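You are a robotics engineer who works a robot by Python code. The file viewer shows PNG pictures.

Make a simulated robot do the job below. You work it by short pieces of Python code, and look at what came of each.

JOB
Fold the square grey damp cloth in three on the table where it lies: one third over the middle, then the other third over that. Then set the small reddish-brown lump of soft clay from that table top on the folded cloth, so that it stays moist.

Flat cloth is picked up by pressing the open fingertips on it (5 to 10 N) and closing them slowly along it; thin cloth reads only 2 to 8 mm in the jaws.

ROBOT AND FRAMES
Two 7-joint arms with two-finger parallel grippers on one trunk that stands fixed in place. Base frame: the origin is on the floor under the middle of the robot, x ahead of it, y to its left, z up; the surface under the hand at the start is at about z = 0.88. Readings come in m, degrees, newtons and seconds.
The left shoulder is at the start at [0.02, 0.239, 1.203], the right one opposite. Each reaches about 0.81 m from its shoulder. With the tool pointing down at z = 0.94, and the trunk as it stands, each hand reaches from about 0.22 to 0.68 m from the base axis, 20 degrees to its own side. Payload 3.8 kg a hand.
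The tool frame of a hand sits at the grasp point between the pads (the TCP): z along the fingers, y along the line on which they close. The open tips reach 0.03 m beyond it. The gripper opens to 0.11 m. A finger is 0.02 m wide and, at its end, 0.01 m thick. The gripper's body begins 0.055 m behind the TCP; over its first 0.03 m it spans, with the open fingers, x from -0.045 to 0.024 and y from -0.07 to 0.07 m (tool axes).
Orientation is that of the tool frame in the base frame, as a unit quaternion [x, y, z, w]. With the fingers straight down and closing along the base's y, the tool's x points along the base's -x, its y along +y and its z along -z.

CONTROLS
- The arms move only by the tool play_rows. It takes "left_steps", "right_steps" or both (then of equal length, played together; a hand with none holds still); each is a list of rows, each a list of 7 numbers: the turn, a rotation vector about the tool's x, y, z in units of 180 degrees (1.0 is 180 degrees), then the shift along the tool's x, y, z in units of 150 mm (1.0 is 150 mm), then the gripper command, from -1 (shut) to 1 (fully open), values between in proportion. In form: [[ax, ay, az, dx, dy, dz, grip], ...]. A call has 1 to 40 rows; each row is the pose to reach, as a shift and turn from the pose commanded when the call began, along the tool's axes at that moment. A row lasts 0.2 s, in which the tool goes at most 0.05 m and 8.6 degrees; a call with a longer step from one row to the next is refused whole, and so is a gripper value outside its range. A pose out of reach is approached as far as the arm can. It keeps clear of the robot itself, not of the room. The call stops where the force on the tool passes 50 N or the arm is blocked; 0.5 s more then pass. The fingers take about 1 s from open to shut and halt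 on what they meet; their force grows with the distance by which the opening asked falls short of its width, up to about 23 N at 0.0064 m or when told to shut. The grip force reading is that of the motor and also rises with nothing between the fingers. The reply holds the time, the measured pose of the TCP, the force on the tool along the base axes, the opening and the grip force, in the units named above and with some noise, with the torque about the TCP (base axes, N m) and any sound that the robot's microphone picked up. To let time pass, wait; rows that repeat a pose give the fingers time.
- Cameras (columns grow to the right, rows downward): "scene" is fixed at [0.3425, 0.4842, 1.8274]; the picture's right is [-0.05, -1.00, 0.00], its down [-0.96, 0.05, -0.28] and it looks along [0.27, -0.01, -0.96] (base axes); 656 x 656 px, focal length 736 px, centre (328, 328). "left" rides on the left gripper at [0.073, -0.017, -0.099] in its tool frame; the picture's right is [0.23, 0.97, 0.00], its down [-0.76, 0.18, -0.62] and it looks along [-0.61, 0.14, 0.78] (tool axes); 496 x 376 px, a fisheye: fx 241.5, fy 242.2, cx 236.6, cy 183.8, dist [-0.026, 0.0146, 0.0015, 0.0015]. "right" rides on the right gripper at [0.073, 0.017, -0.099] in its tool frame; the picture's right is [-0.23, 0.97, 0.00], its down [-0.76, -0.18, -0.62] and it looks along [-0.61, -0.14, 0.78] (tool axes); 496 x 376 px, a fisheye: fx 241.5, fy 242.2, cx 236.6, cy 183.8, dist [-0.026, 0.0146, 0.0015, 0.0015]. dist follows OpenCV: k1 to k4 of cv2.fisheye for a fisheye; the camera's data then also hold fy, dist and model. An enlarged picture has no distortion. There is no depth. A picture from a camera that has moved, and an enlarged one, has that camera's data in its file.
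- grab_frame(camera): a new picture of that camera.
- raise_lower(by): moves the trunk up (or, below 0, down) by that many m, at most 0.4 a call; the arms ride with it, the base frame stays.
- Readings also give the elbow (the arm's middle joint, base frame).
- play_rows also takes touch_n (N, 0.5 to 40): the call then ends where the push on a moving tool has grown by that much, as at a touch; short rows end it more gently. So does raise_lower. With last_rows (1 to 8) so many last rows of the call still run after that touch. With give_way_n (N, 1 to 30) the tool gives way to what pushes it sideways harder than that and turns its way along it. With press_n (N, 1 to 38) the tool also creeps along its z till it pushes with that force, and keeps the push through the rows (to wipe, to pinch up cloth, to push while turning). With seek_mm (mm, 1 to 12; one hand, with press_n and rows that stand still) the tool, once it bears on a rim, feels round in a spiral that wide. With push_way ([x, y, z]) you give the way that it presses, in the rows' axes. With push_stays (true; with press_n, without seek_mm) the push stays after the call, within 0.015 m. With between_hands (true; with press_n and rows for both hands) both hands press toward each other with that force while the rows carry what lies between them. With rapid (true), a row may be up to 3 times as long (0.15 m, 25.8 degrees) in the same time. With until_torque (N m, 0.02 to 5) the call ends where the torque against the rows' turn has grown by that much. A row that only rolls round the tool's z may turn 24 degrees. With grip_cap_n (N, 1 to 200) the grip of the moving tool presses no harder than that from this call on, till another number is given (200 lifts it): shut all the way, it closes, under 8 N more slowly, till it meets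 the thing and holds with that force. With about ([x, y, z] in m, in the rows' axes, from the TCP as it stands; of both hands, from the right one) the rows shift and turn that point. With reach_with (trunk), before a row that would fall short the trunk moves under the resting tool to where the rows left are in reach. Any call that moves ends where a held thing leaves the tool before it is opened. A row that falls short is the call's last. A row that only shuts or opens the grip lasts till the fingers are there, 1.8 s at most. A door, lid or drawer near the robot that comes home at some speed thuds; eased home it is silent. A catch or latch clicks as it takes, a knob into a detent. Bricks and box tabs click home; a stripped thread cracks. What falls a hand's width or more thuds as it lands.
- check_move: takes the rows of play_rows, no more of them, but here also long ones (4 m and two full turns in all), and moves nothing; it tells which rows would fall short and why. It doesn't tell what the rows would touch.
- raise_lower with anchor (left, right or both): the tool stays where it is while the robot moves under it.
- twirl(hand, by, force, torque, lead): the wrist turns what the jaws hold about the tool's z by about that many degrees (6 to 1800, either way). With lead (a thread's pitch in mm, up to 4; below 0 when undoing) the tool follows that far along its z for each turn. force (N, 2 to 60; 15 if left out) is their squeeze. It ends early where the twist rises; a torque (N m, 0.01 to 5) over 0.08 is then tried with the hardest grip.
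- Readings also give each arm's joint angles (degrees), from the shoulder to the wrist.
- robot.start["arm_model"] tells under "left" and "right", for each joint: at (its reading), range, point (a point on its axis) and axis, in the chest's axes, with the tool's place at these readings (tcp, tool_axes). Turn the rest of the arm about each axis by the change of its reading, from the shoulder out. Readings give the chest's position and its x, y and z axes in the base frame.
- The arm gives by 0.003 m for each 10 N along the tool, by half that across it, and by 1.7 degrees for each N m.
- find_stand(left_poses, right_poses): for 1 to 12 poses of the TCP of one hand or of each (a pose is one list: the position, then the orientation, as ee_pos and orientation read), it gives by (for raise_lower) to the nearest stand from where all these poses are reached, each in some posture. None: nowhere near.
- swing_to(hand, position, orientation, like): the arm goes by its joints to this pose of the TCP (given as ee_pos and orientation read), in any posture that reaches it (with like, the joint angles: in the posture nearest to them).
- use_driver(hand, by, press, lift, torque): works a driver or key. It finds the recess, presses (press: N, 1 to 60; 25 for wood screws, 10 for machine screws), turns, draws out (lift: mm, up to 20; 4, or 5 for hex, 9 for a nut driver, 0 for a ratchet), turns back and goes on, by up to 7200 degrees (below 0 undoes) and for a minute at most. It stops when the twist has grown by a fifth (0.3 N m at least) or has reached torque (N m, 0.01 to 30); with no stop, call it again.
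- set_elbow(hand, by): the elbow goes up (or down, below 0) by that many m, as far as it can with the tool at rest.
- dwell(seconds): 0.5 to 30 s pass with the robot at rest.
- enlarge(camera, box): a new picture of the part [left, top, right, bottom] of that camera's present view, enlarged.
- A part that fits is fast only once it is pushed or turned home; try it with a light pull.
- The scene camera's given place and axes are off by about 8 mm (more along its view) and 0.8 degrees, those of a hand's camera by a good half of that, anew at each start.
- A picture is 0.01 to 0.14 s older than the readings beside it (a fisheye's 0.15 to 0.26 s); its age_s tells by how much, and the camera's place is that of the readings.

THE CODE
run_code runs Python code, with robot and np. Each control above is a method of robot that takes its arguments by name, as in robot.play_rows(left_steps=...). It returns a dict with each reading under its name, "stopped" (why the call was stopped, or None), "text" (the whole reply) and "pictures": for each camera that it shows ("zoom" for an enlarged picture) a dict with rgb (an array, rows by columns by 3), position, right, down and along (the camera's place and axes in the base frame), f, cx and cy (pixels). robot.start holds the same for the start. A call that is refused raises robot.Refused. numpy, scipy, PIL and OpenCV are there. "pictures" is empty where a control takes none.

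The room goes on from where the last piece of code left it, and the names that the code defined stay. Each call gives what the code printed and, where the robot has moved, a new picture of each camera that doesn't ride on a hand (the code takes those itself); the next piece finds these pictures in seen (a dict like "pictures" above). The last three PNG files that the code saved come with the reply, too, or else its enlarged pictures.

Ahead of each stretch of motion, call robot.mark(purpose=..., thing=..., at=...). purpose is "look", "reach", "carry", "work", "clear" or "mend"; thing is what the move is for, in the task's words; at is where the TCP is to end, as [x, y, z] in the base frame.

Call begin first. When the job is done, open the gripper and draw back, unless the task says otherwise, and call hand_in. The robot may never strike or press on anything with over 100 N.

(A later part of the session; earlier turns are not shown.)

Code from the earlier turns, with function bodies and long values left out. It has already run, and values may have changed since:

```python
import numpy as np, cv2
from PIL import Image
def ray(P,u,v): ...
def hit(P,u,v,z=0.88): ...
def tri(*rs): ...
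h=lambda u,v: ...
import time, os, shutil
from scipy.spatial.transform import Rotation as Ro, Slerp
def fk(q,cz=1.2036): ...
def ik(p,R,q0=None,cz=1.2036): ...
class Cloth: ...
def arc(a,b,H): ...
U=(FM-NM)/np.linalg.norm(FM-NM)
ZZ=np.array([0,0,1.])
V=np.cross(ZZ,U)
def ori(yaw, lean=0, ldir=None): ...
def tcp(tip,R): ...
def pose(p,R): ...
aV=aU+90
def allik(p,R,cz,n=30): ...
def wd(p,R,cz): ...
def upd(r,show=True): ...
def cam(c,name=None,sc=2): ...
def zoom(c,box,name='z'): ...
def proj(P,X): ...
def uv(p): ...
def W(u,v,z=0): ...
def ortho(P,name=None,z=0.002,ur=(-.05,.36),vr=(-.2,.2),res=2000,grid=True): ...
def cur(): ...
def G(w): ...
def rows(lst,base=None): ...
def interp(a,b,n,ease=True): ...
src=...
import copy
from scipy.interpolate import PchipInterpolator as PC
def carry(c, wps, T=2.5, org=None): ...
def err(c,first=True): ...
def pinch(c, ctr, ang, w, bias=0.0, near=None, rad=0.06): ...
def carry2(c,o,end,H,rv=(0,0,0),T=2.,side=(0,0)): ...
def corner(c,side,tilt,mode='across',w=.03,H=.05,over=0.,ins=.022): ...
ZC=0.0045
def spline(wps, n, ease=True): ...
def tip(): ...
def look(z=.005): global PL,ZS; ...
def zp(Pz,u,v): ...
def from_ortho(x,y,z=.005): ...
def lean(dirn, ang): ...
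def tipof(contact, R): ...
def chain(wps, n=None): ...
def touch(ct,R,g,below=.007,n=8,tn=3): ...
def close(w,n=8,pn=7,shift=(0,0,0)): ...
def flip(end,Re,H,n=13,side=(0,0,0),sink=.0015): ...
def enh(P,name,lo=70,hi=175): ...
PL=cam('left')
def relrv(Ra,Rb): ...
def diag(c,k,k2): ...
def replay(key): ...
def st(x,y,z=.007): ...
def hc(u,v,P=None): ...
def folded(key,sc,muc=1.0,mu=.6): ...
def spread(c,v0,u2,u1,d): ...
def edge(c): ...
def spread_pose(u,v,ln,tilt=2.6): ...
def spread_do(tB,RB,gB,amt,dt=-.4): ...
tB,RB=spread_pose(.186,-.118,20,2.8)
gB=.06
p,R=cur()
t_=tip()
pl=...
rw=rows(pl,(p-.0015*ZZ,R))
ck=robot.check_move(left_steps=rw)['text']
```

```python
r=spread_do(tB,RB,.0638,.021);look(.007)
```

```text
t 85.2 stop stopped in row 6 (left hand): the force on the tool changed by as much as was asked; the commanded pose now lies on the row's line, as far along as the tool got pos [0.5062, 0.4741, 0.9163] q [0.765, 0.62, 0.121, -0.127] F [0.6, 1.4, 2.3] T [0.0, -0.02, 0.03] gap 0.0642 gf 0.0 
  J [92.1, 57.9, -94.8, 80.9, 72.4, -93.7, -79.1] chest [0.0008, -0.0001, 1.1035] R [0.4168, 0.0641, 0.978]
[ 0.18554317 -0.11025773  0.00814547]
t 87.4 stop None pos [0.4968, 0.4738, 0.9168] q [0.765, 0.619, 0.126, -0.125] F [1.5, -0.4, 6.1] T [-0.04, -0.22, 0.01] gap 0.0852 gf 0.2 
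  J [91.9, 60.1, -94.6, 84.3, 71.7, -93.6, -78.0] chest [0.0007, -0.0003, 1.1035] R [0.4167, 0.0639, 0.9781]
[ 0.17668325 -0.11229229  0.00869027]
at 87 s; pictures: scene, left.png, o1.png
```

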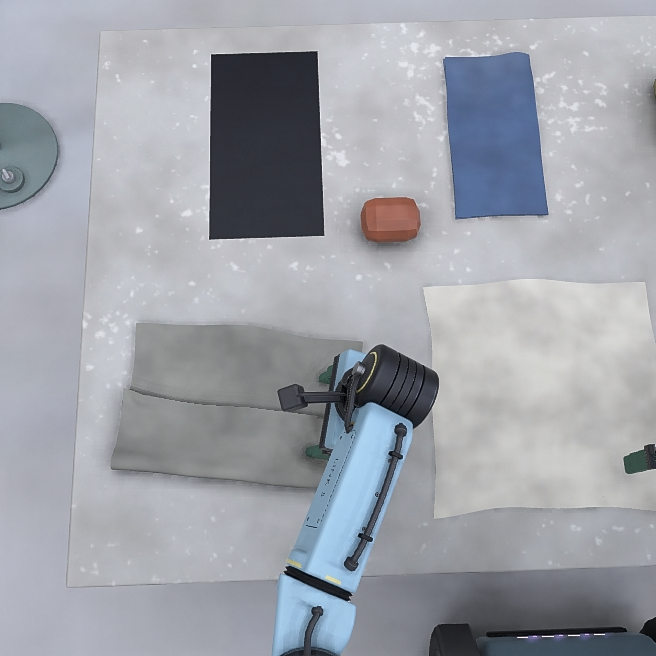

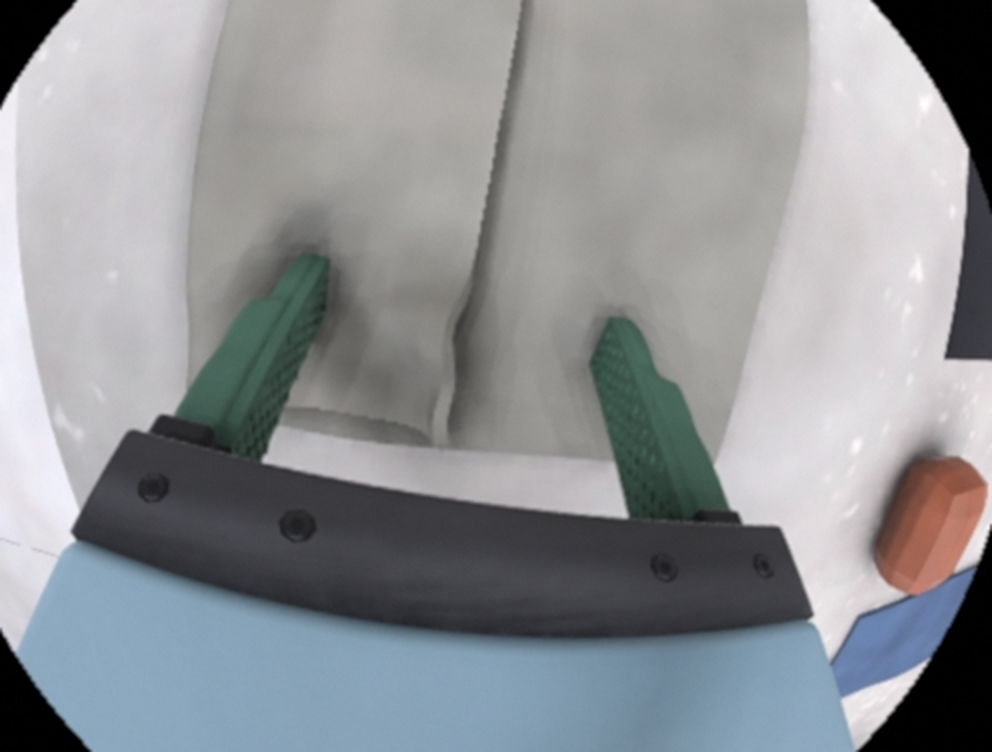

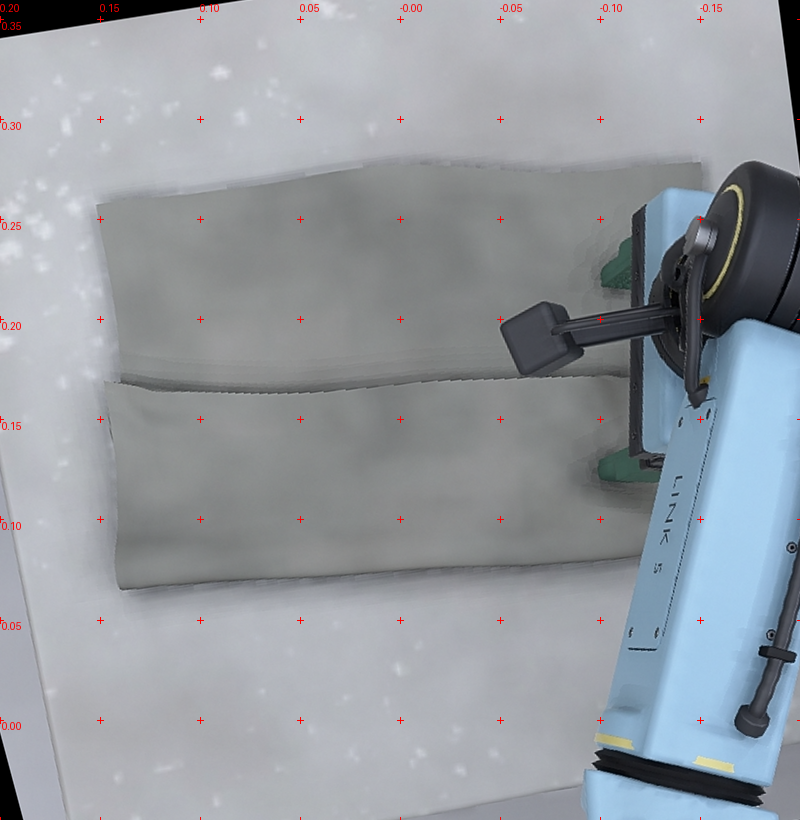

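```python
src2=src.replace("def run(s,pin=None,path=None,T=1.,dt=1e-3,col=True):","def run(s,pin=None,path=None,T=1.,dt=1e-3,col=True,fing=None):")
src2=src2.replace("            pen=np.maximum(-p[:,2],0)*w;","""            if fing is not None:
                A,Dx=fing((k+1)/n);A0,_=fing(k/n);r=p-A;r-=np.clip(r@Dx,0,.08)[:,None]*Dx;rn=np.sqrt((r*r).sum(1));ii=np.where(rn<.0115)[0]
                if len(ii):
                    m=r[ii]/rn[ii,None];pe=.0115-rn[ii];tv=(p[ii]-s.x[ii])-(A-A0);tv-=m*(tv*m).sum(1)[:,None];tn=np.linalg.norm(tv,axis=1)+1e-12
                    p[ii]+=m*pe[:,None]-tv*np.minimum(1,1.2*pe/tn)[:,None]
            pen=np.maximum(-p[:,2],0)*w;""")
exec(src2)
def err2(c):
    x=c.x0.copy();m=x[:,0]>2*c.L/3;x[m,0]=4*c.L/3-x[m,0];m1=c.x0[:,0]<c.L/3;x[m1,0]=2*c.L/3-x[m1,0]
    e=np.linalg.norm((c.x-x)[:,:2],axis=1);return np.round([e[m].mean()*1000,e[m].max()*1000,e[~m].mean()*1000])
def img2(c,txt):
    im=c.img(txt=txt+' '+str(err2(c)));return im.crop((0,0,300,230))
K=lambda i,j:i*25+j
def fcorner(c,side,kind,pitch,yaw=None,H=.05,pull=0.):
    k=K(24,0 if side<0 else 24);k2=K(21,3 if side<0 else 21);d=diag(c,k,k2);an=np.degrees(np.arctan2(d[1],d[0]))
    ins,w,back={'narrow':(.02,.028,.026),'wide':(.036,.054,.052)}[kind]
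    o=pinch(c,c.x[k,:2]+ins*d,an+90,w,0,k,.07)
    fd=np.array([.707,-side*.707]);tg=np.array([c.L/3+.006-pull,side*c.L/2])+back*fd
    # yaw so that the tip points inward as a dog-ear would, then pitch it up and over
    want=np.degrees(np.arctan2(fd[1],fd[0]));have=an+180;yw=(want-have+180)%360-180;yw=yw if yaw is None else yw*yaw
    t=np.radians(have+yw);ax=np.array([np.sin(t),-np.cos(t),0])
    rv=np.degrees((Ro.from_rotvec(ax*np.radians(pitch))*Ro.from_euler('z',yw,degrees=True)).as_rotvec())
    carry2(c,o,np.r_[tg,.016],H,rv);c.run(T=.6);return o,yw
def fmid(c,tilt,uend=.15):
    o=pinch(c,np.array([c.L-.028,0.]),0,.046,-1,K(24,12),.07);carry2(c,o,[uend,0,.018],.042,[0,-tilt,0]);c.run(T=.6)
def sweep(c,pts,lean_=15,T=2.):
    pts=np.array(pts,float);d=np.r_[0,np.cumsum(np.linalg.norm(np.diff(pts,axis=0),axis=1))];Y=PC(d/d[-1],pts)(np.linspace(0,1,4001))+[0,0,.010]
    e=pts[-1]-pts[0];e[2]=0;e/=np.linalg.norm(e);Dx=-e*np.sin(np.radians(lean_))+np.array([0,0,np.cos(np.radians(lean_))])
    c.run(T=T,fing=lambda t:(Y[int(t*4000)],Dx));c.run(T=.5)
t0=time.time();F1={key:folded(key,.101,1.2) for key in [(.011,.8),(.013,.8)]}
sheet=Image.new('RGB',(1800,920),'white')
for a_,key in enumerate(F1):
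    c=copy.deepcopy(F1[key]);print(fcorner(c,-1,'narrow',55));sheet.paste(img2(c,'FR'),(0,460*a_));c1=copy.deepcopy(c)
    print(fcorner(c,1,'wide',10,0.3));sheet.paste(img2(c,'FR,FLwide'),(300,460*a_))
    c=c1;fcorner(c,1,'narrow',10,0.3);sheet.paste(img2(c,'FR,FLnarrow'),(600,460*a_))
    c=copy.deepcopy(F1[key]);fcorner(c,1,'wide',10,.3);sheet.paste(img2(c,'FLwide'),(900,460*a_));fcorner(c,-1,'narrow',50);sheet.paste(img2(c,'FLwide,FR'),(1200,460*a_))
    c=copy.deepcopy(F1[key]);fmid(c,55);sheet.paste(img2(c,'mid'),(0,460*a_+230));c1=copy.deepcopy(c)
    sweep(c,[(.20,0,.045),(.175,.005,.016),(.15,.04,.012),(.12,.11,.012),(.095,.17,.014)]);sheet.paste(img2(c,'mid,sweepL'),(300,460*a_+230))
    sweep(c,[(.20,0,.045),(.175,-.005,.016),(.15,-.04,.012),(.12,-.11,.012),(.095,-.17,.014)]);sheet.paste(img2(c,'mid,sweepL,R'),(600,460*a_+230))
    c=c1;fcorner(c,1,'wide',15,.5);sheet.paste(img2(c,'mid,FL'),(900,460*a_+230));fcorner(c,-1,'narrow',50);sheet.paste(img2(c,'mid,FL,FR'),(1200,460*a_+230))
sheet.save('sim.png');print(time.time()-t0)
```

```text
(array([ 0.28883176, -0.13736075,  0.        ]), np.float64(89.988145756194))
(array([0.25149513, 0.08321197, 0.        ]), np.float64(-15.871919292528233))
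(array([ 0.28870638, -0.1373579 ,  0.        ]), np.float64(89.99910870242365))
(array([0.25249131, 0.08249755, 0.        ]), np.float64(-15.959375641044991))
44.02949857711792
at 87 s; pictures: sim.png
```

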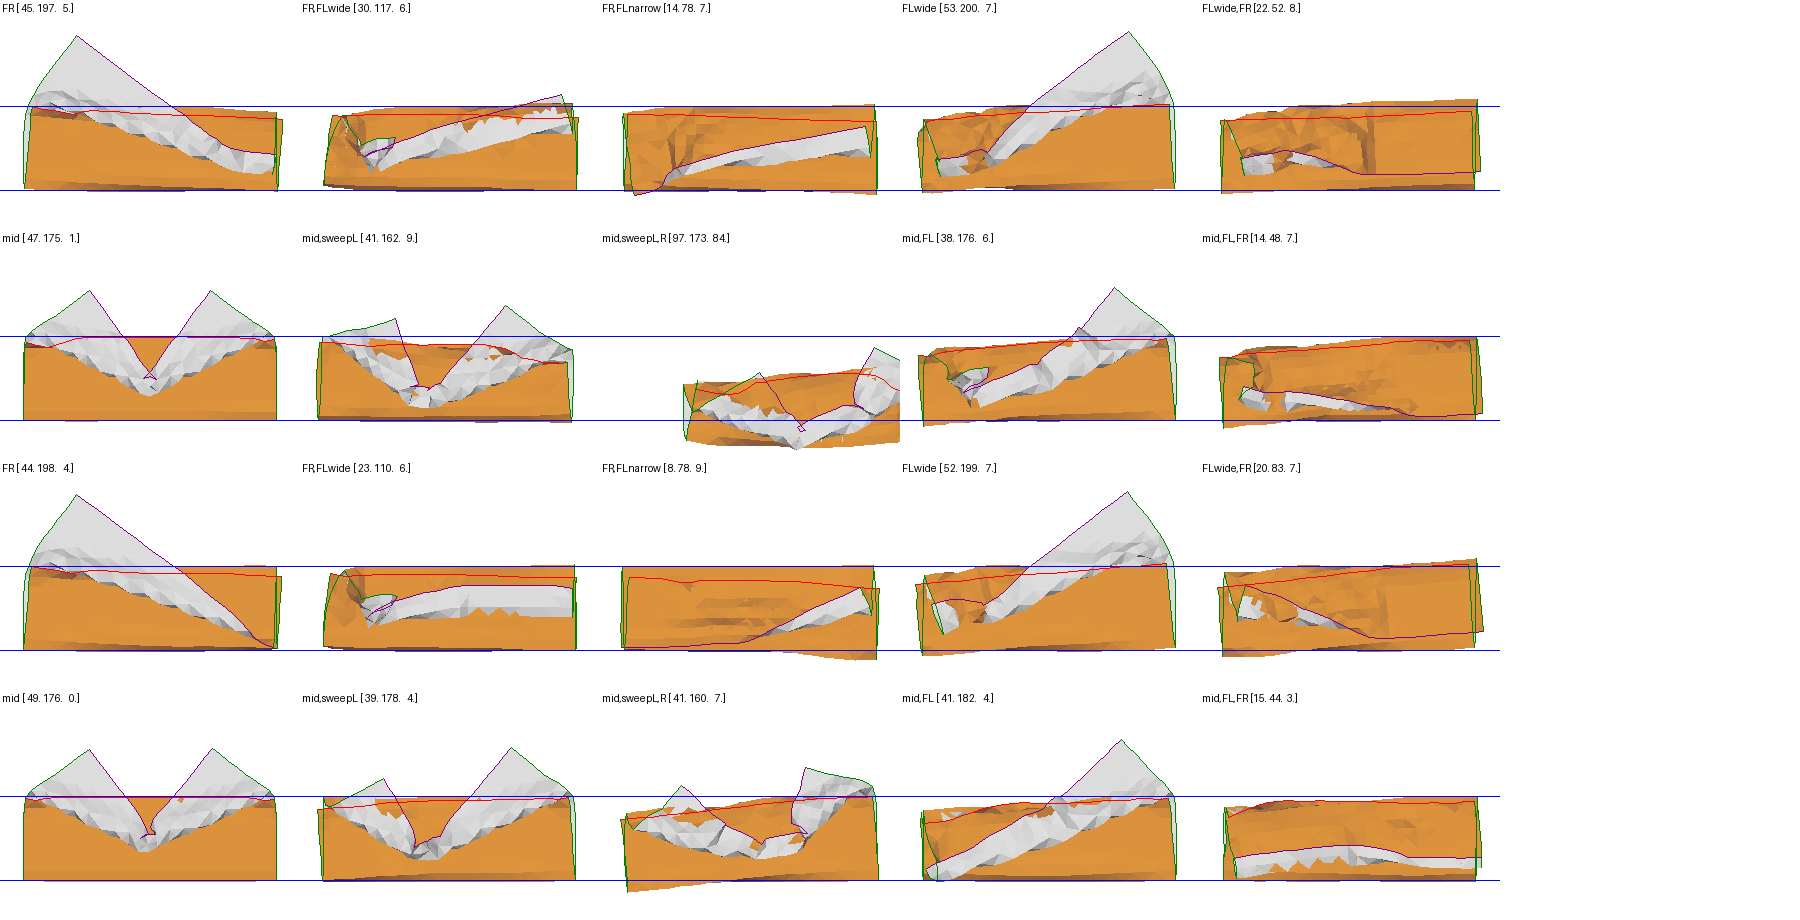

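```python
RF=ori(aV,28,aV);ctF=W(.248,-.002,ZC);tF=tipof(ctF,RF)
p,R=cur();t_=tip()
pl=[(p+.008*ZZ,R,G(.085))]+chain([(t_+.008*ZZ,R,G(.085)),(t_+.03*ZZ+.008*V,R,G(.08)),(tF+.036*ZZ-.025*V-.012*U,ori(aV,27,aV),G(.052)),(tF+.018*ZZ,RF,G(.046))],8)
rw=rows(pl,(p-.0015*ZZ,R));ck=robot.check_move(left_steps=rw+rows([(tcp(tF,RF),RF,0)]))['text'];print(len(pl),ck,wd(tcp(tF,RF),RF,1.104))
if 'every row' in ck:
    robot.mark(purpose='reach',thing='far edge of the grey damp cloth',at=list(map(float,tcp(tF,RF))))
    r=upd(robot.play_rows(left_steps=rw));print(uv(tip()));look(.005)
```

```text
9 every row is in reach 0.6029930674928577
t 89.7 stop None pos [0.5874, 0.5729, 0.9309] q [0.753, 0.613, 0.183, -0.156] F [-0.7, -0.5, -0.3] T [0.04, 0.0, 0.0] gap 0.0459 gf 0.1 
  J [90.5, 43.1, -93.2, 39.4, 65.2, -82.0, -103.1] chest [0.0009, -0.0001, 1.1035] R [0.4168, 0.0642, 0.9781]
[0.24614715 0.00658983 0.02436741]
at 90 s; pictures: scene, left.png, o1.png
```

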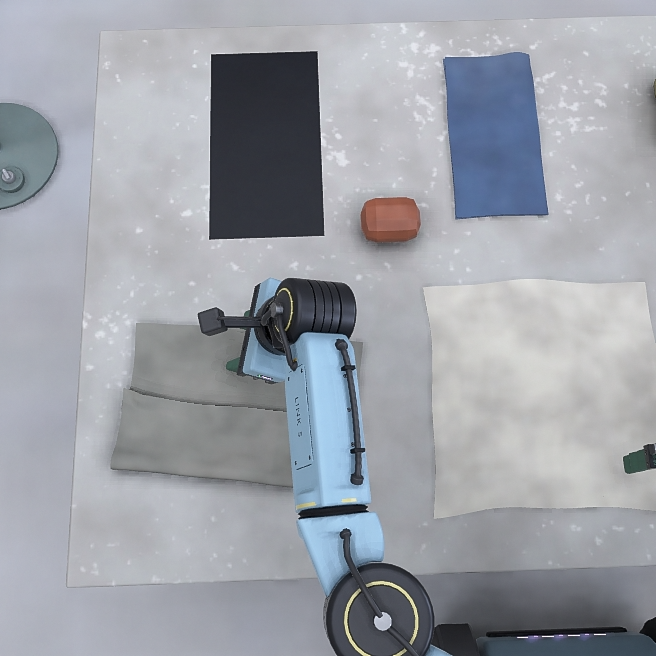

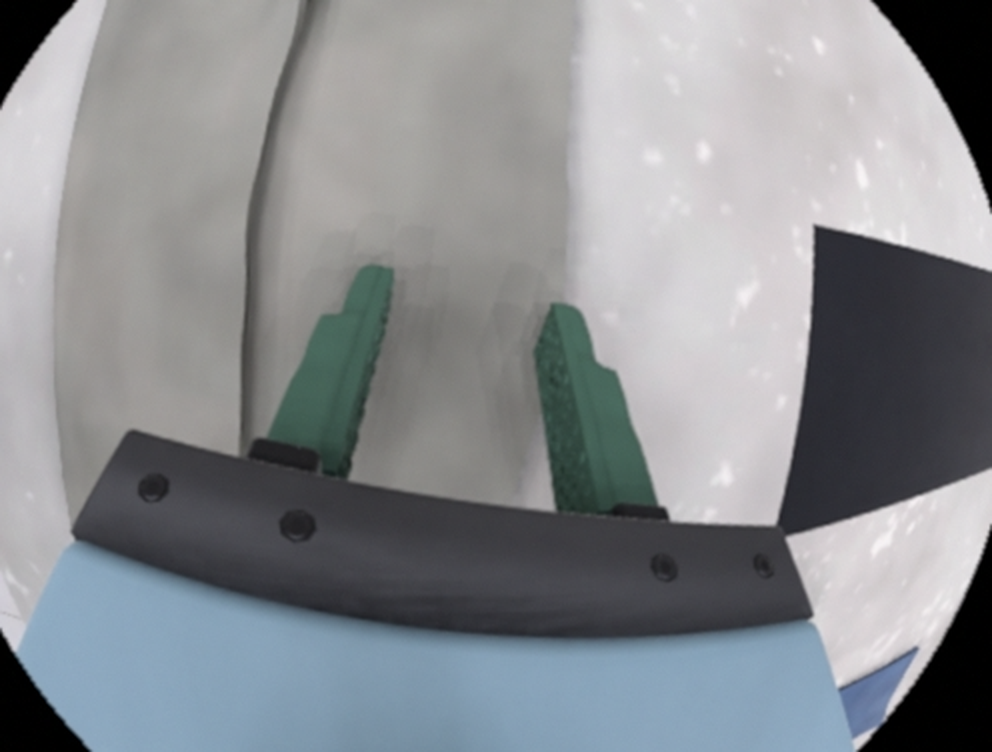

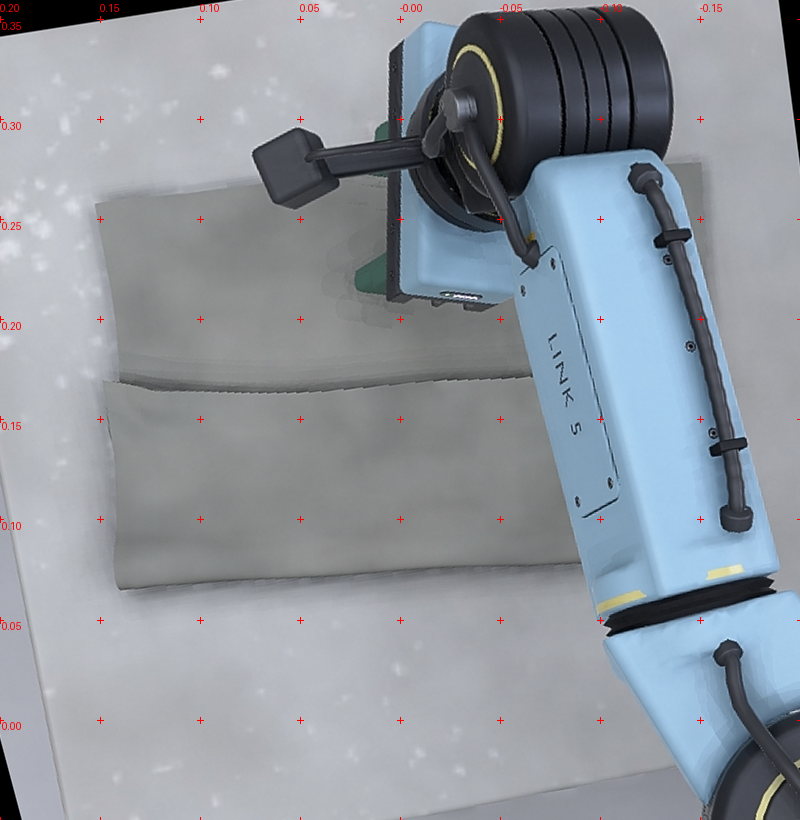

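```python
E=np.array([uv(hit(PL,*h(p[0]+2,p[1]-10),z=.8845)) for p in [(578,20),(570,110),(568,200),(564,270),(527,470)]]);print(E.round(4))
ue=float(np.interp(-.002,E[::-1,1],E[::-1,0]));print(ue)
ctF=W(ue-.030,-.002,ZC)
r=touch(ctF,RF,G(.046));Zq=zoom('left',[170,90,310,230],'z');p,R=cur();print('tilt',np.degrees(np.arcsin(R[2,1])))
```

```text
[[ 0.2647  0.1294  0.0045]
 [ 0.2679  0.0872  0.0045]
 [ 0.2734  0.0521  0.0045]
 [ 0.2771  0.0267  0.0045]
 [ 0.2805 -0.0487  0.0045]]
0.27839186866476234
t 91.4 stop stopped in row 6 (left hand): the force on the tool changed by as much as was asked; the commanded pose now lies on the row's line, as far along as the tool got pos [0.5889, 0.5707, 0.9161] q [0.752, 0.613, 0.187, -0.153] F [0.3, -0.3, 1.7] T [-0.01, 0.0, -0.01] gap 0.0459 gf 0.1 
  J [88.7, 43.2, -92.8, 40.1, 64.8, -80.5, -101.6] chest [0.0009, -0.0001, 1.1035] R [0.4169, 0.0641, 0.978]
tip [0.2483 0.0048 0.0096]
tilt -0.04871842118367183
at 91 s; pictures: scene, z.png
```

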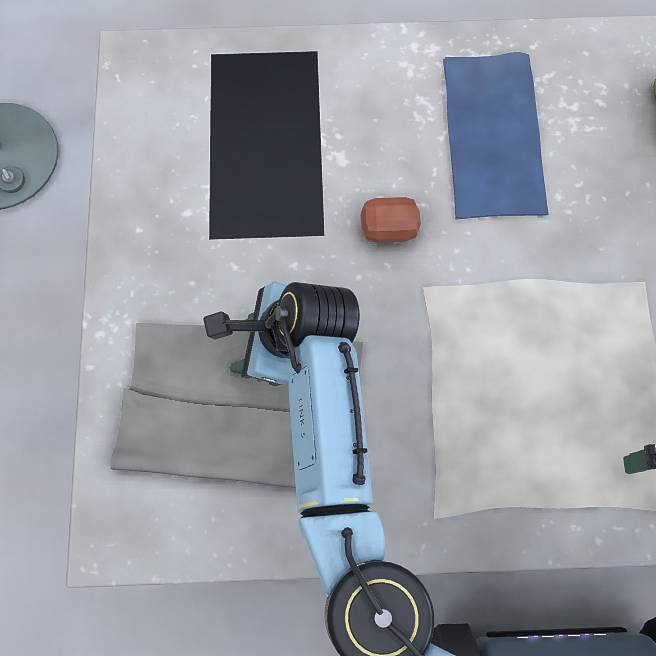

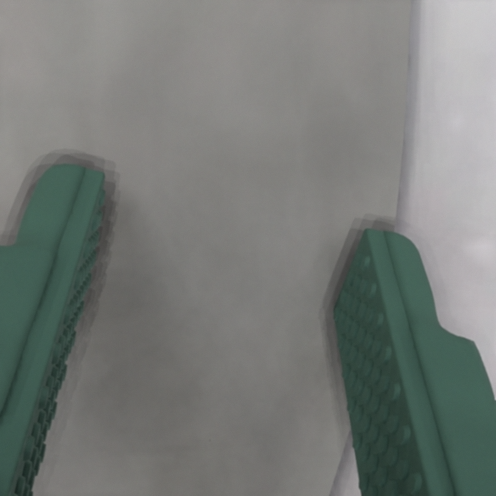

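```python
robot.mark(purpose='work',thing='pinch up the far edge of the grey damp cloth',at=list(map(float,cur()[0]-.022*U)))
r=close(.046,n=11,shift=-.0225*U);Zq=zoom('left',[170,90,310,230],'z');look()
```

```text
t 94.7 stop None pos [0.567, 0.5749, 0.9138] q [0.753, 0.612, 0.19, -0.151] F [2.2, -0.8, 5.8] T [0.06, -0.04, -0.02] gap 0.0049 gf 14.9 
  J [88.7, 49.8, -92.5, 51.4, 63.8, -82.2, -97.4] chest [0.0008, -0.0005, 1.1035] R [0.4168, 0.0638, 0.978]
tip [0.2263 0.0046 0.0073]
at 95 s; pictures: scene, z.png, left.png, o1.png
```

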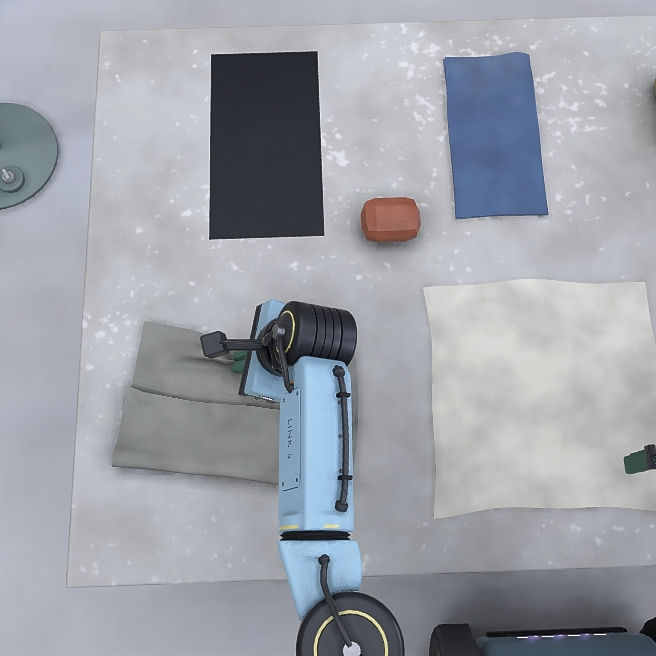

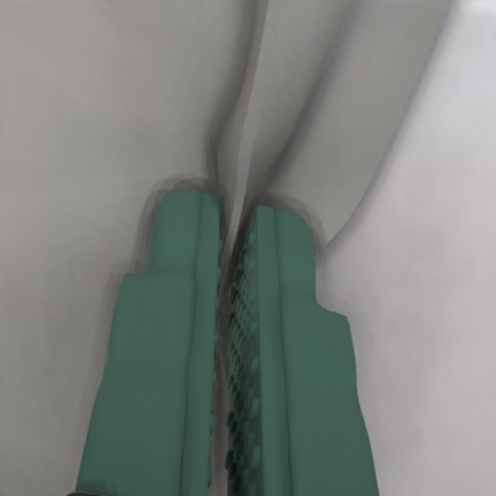

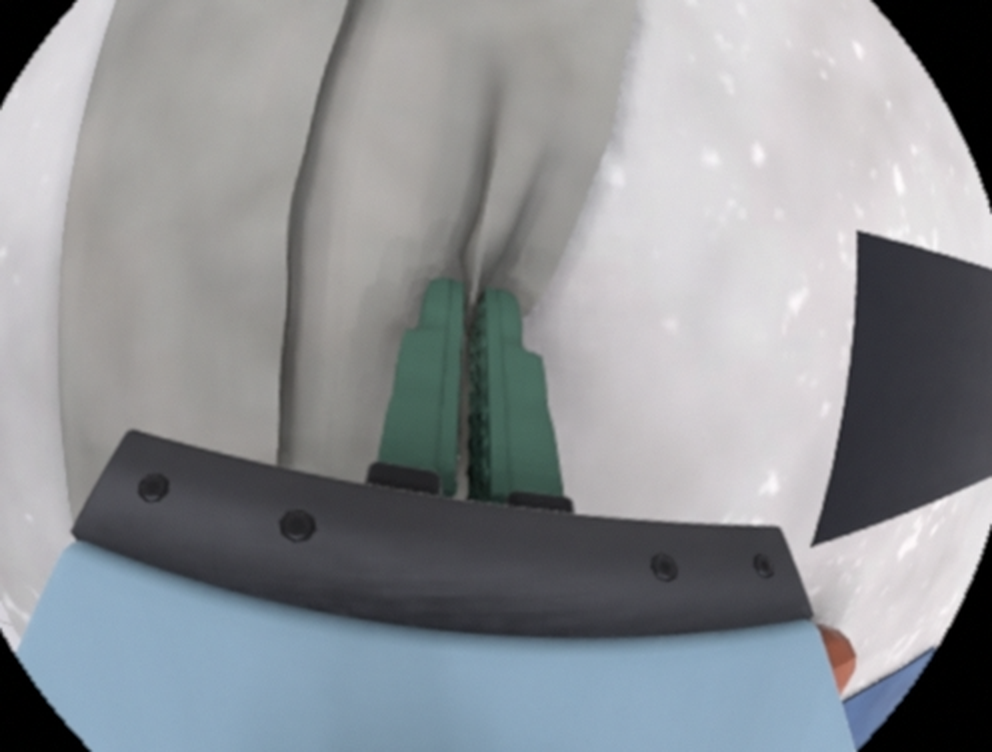

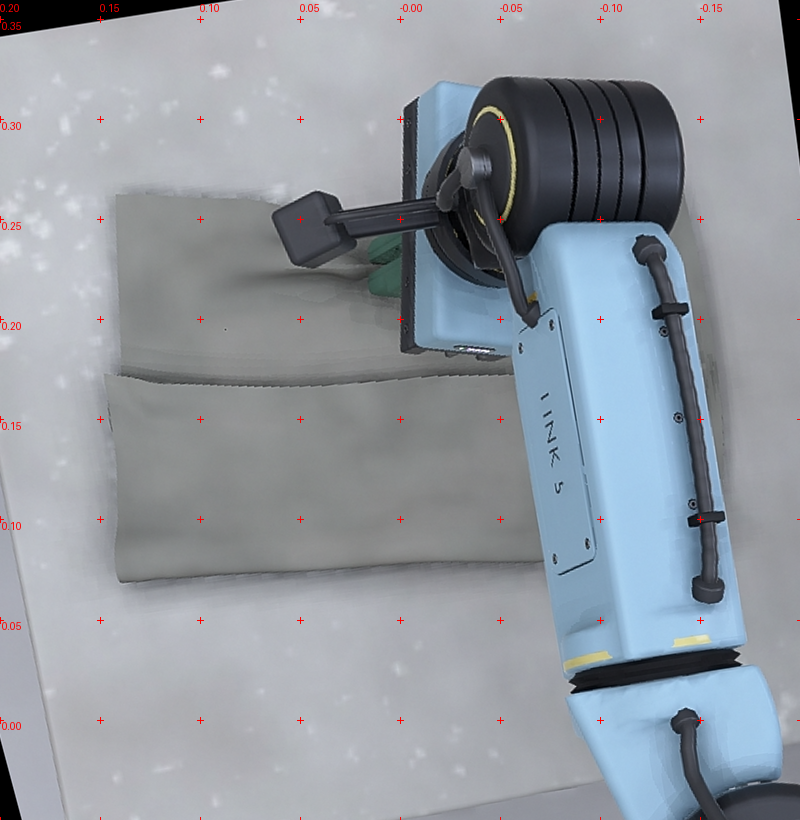

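```python
Re=Ro.from_rotvec(V*np.radians(-12)).as_matrix()@RF
pl,rw=flip(W(.129,.0046,.023),Re,.039,n=12)
ck=robot.check_move(left_steps=rw)['text'];print(ck)
if 'every row' in ck:
    robot.mark(purpose='work',thing='fold the far third of the grey damp cloth over the first',at=list(map(float,pl[-1][0])))
    r=upd(robot.play_rows(left_steps=rw));print(uv(tip()),r['left_elbow']);look()
```

```text
every row is in reach
t 97.5 stop None pos [0.4655, 0.5953, 0.9254] q [0.732, 0.629, 0.249, -0.076] F [-0.2, -0.3, 0.6] T [-0.02, 0.05, 0.01] gap 0.005 gf 14.7 
  J [87.5, 77.7, -89.2, 89.6, 60.9, -78.4, -83.4] chest [0.001, 0.0, 1.1035] R [0.4169, 0.0642, 0.978]
[0.12787191 0.00408732 0.0194697 ] [0.1179, 0.5458, 1.1014]
at 98 s; pictures: scene, left.png, o1.png
```

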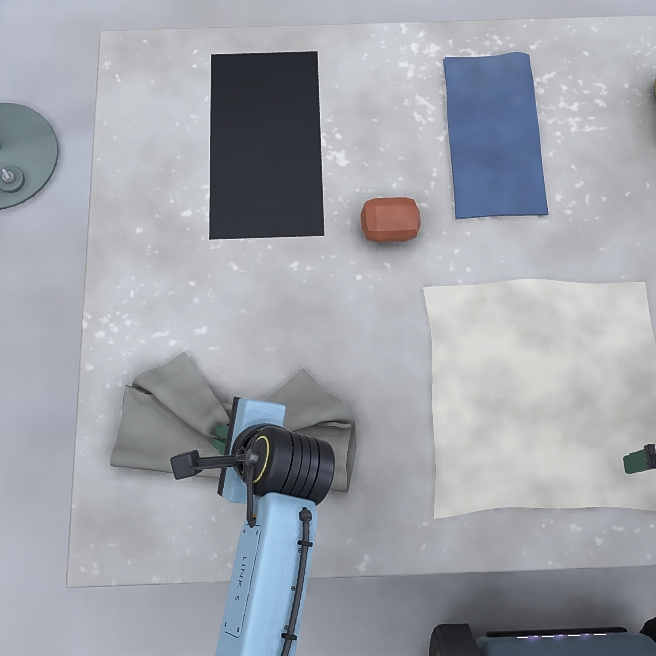

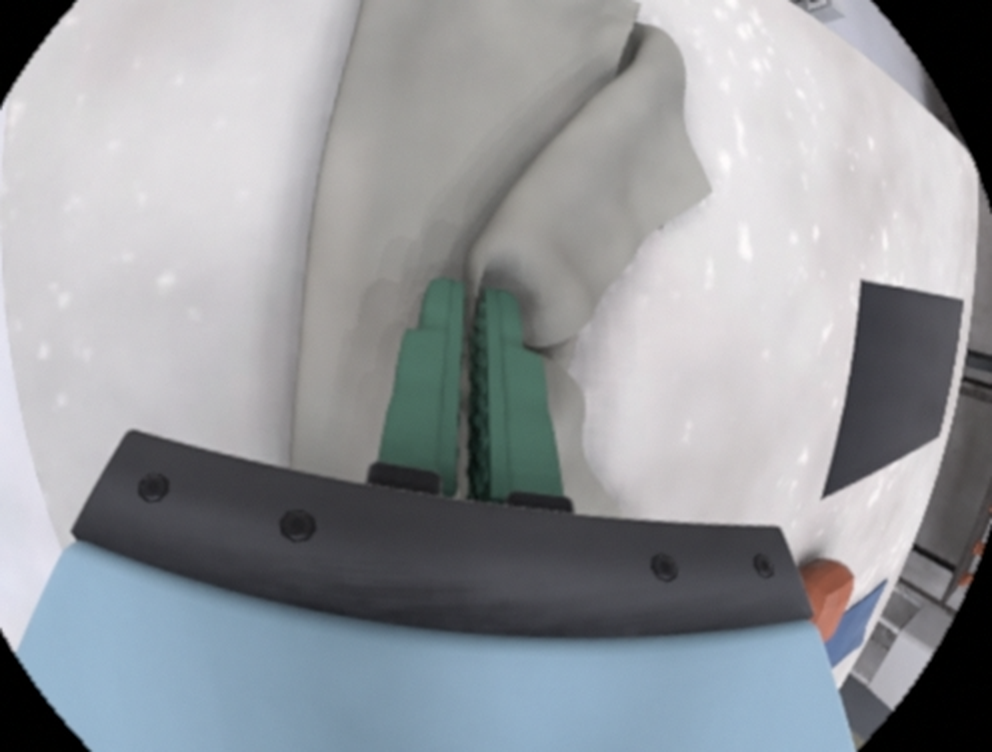

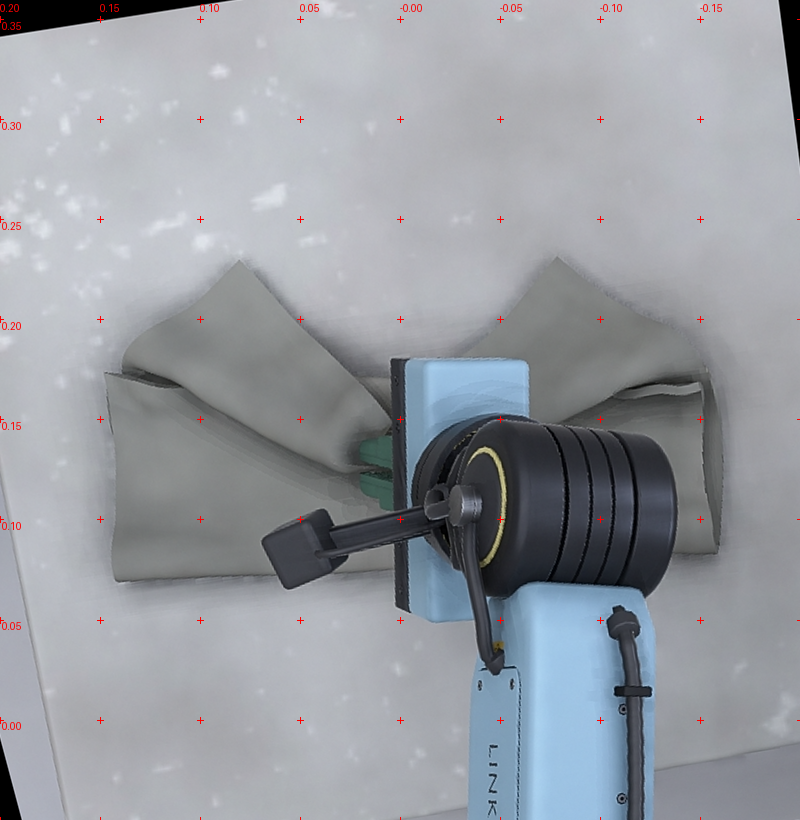

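```python
print('FL',uv(hit(PL,*h(711+2,189-10),z=.8845)))
RC=ori(aV-3,35,aV-3);ctC=W(.207,.077,ZC);tC=tipof(ctC,RC);gC=.036
p,R=cur();t_=tip()
pl=[(p,R,G(.018)),(p-.005*R[:,2],R,G(.028))]+chain([(t_-.005*R[:,2],R,G(.028)),(t_+.04*ZZ-.008*V,R,G(.03)),(tC+.052*ZZ-.03*U-.025*V,ori(aV-2,33,aV-2),G(gC)),(tC+.028*ZZ,RC,G(gC))],8)
rw=rows(pl);ck=robot.check_move(left_steps=rw+rows([(tcp(tC,RC),RC,0)]))['text'];print(len(pl),ck,wd(tcp(tC,RC),RC,1.104))
if 'every row' in ck:
    robot.mark(purpose='reach',thing='far-left corner of the grey damp cloth',at=list(map(float,tcp(tC,RC))))
    r=upd(robot.play_rows(left_steps=rw));print(uv(tip()));look(.005)
```

```text
FL [0.23221111 0.08115431 0.0045    ]
10 every row is in reach 0.6020578649873272
t 100.3 stop None pos [0.5639, 0.6542, 0.9407] q [0.753, 0.587, 0.236, -0.181] F [-0.5, 0.8, 0.7] T [-0.01, 0.01, 0.0] gap 0.0353 gf 0.0 
  J [89.5, 50.5, -90.5, 40.6, 58.3, -75.7, -109.7] chest [0.0009, 0.0003, 1.1052] R [0.4169, 0.0642, 0.978]
[0.20792682 0.08450632 0.03600723]
at 100 s; pictures: scene, left.png, o1.png
```

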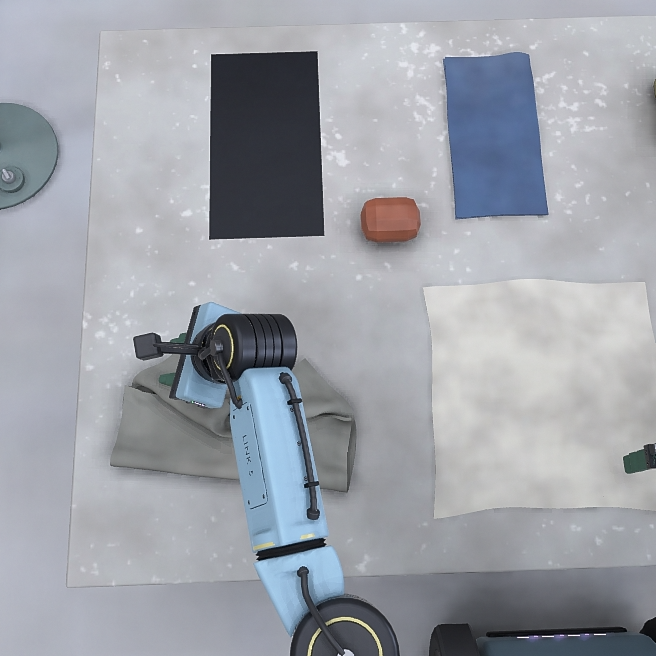

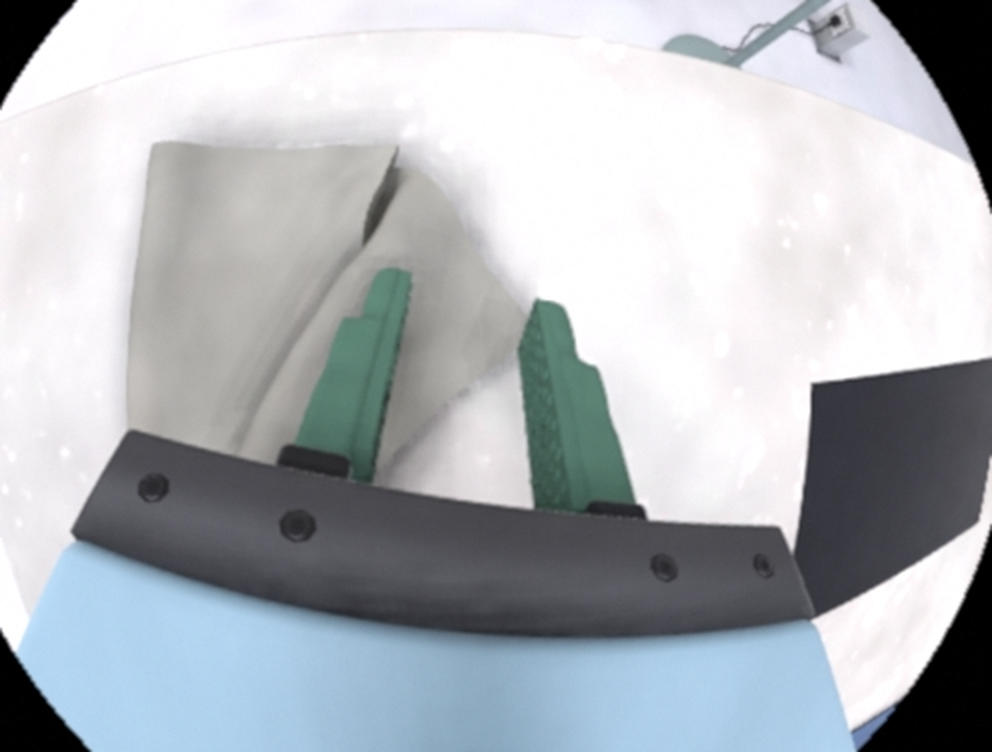

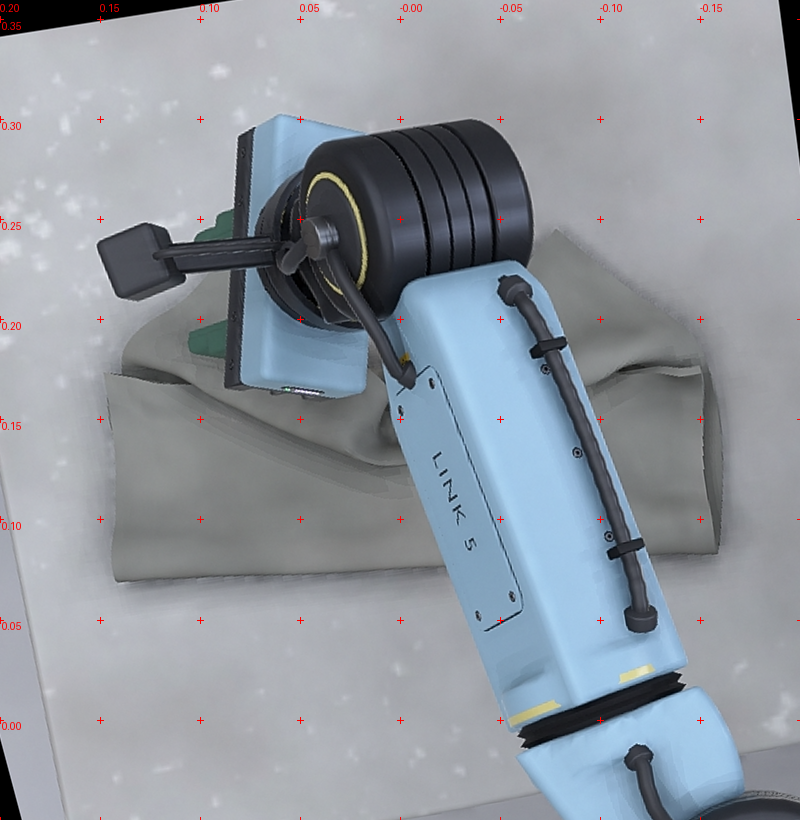

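```python
Zq=zoom('left',[170,70,320,250],'z')
for p in [(460,222),(490,268),(515,300),(528,318),(519,352),(490,373),(450,402),(400,452)]: print(p,uv(hit(PL,*h(p[0]+2,p[1]-10),z=.8855)).round(4))
print('crease',[uv(hit(PL,*h(p[0]+2,p[1]-10),z=.897)).round(3) for p in [(368,243),(320,300),(270,385)]])
```

```text
(460, 222) [0.2004 0.1188 0.0055]
(490, 268) [0.2143 0.103  0.0055]
(515, 300) [0.2256 0.0925 0.0055]
(528, 318) [0.2316 0.0865 0.0055]
(519, 352) [0.23   0.0732 0.0055]
(490, 373) [0.2201 0.0637 0.0055]
(450, 402) [0.2066 0.0508 0.0055]
(400, 452) [0.1904 0.0294 0.0055]
crease [array([0.169, 0.103, 0.017]), array([0.155, 0.081, 0.017]), array([0.141, 0.049, 0.017])]
at 100 s; pictures: z.png
```

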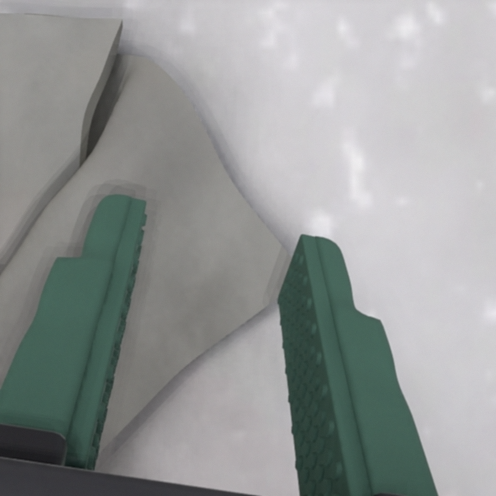

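```python
ctC=W(.2135,.0815,ZC)
r=touch(ctC,RC,G(gC));Zq=zoom('left',[170,90,310,230],'z');p,R=cur();print('tilt',np.degrees(np.arcsin(R[2,1])))
```

```text
t 102.8 stop stopped in row 6 (left hand): the force on the tool changed by as much as was asked; the commanded pose now lies on the row's line, as far along as the tool got pos [0.5692, 0.6557, 0.9136] q [0.754, 0.583, 0.24, -0.184] F [0.7, -0.1, 2.9] T [-0.01, 0.02, -0.03] gap 0.0353 gf 0.0 
  J [86.0, 48.4, -90.0, 36.6, 58.0, -71.7, -110.0] chest [0.0009, 0.0002, 1.1052] R [0.4168, 0.0641, 0.978]
tip [0.2129 0.0873 0.0091]
tilt 0.1356953943815642
at 103 s; pictures: scene, z.png
```

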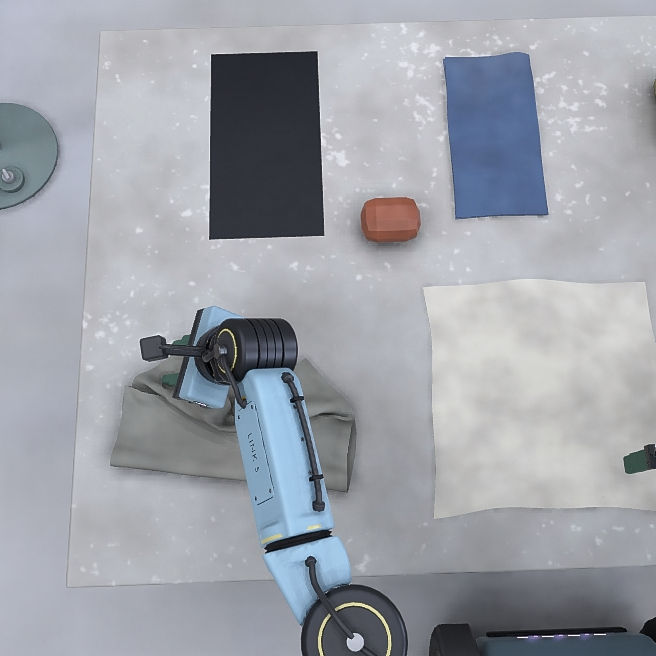

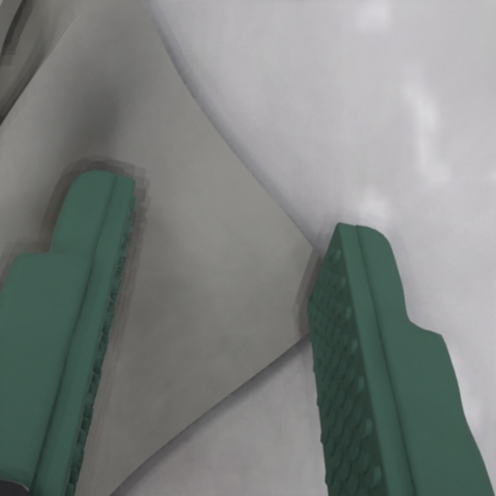

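```python
p,R=cur()
robot.mark(purpose='work',thing='pinch up the far-left corner of the grey damp cloth',at=list(map(float,p-.015*R[:,1])))
r=close(.0353,n=9,shift=-.016*R[:,1]);Zq=zoom('left',[170,90,310,230],'z');look()
```

```text
t 105.7 stop None pos [0.5541, 0.6579, 0.9118] q [0.755, 0.581, 0.243, -0.185] F [1.9, -1.4, 8.1] T [0.06, 0.0, -0.01] gap 0.0046 gf 16.8 
  J [85.7, 53.0, -90.0, 44.4, 57.0, -72.8, -107.1] chest [-0.0004, 0.0002, 1.1045] R [0.4159, 0.0631, 0.9784]
tip [0.1978 0.0866 0.0074]
at 106 s; pictures: scene, z.png, left.png, o1.png
```

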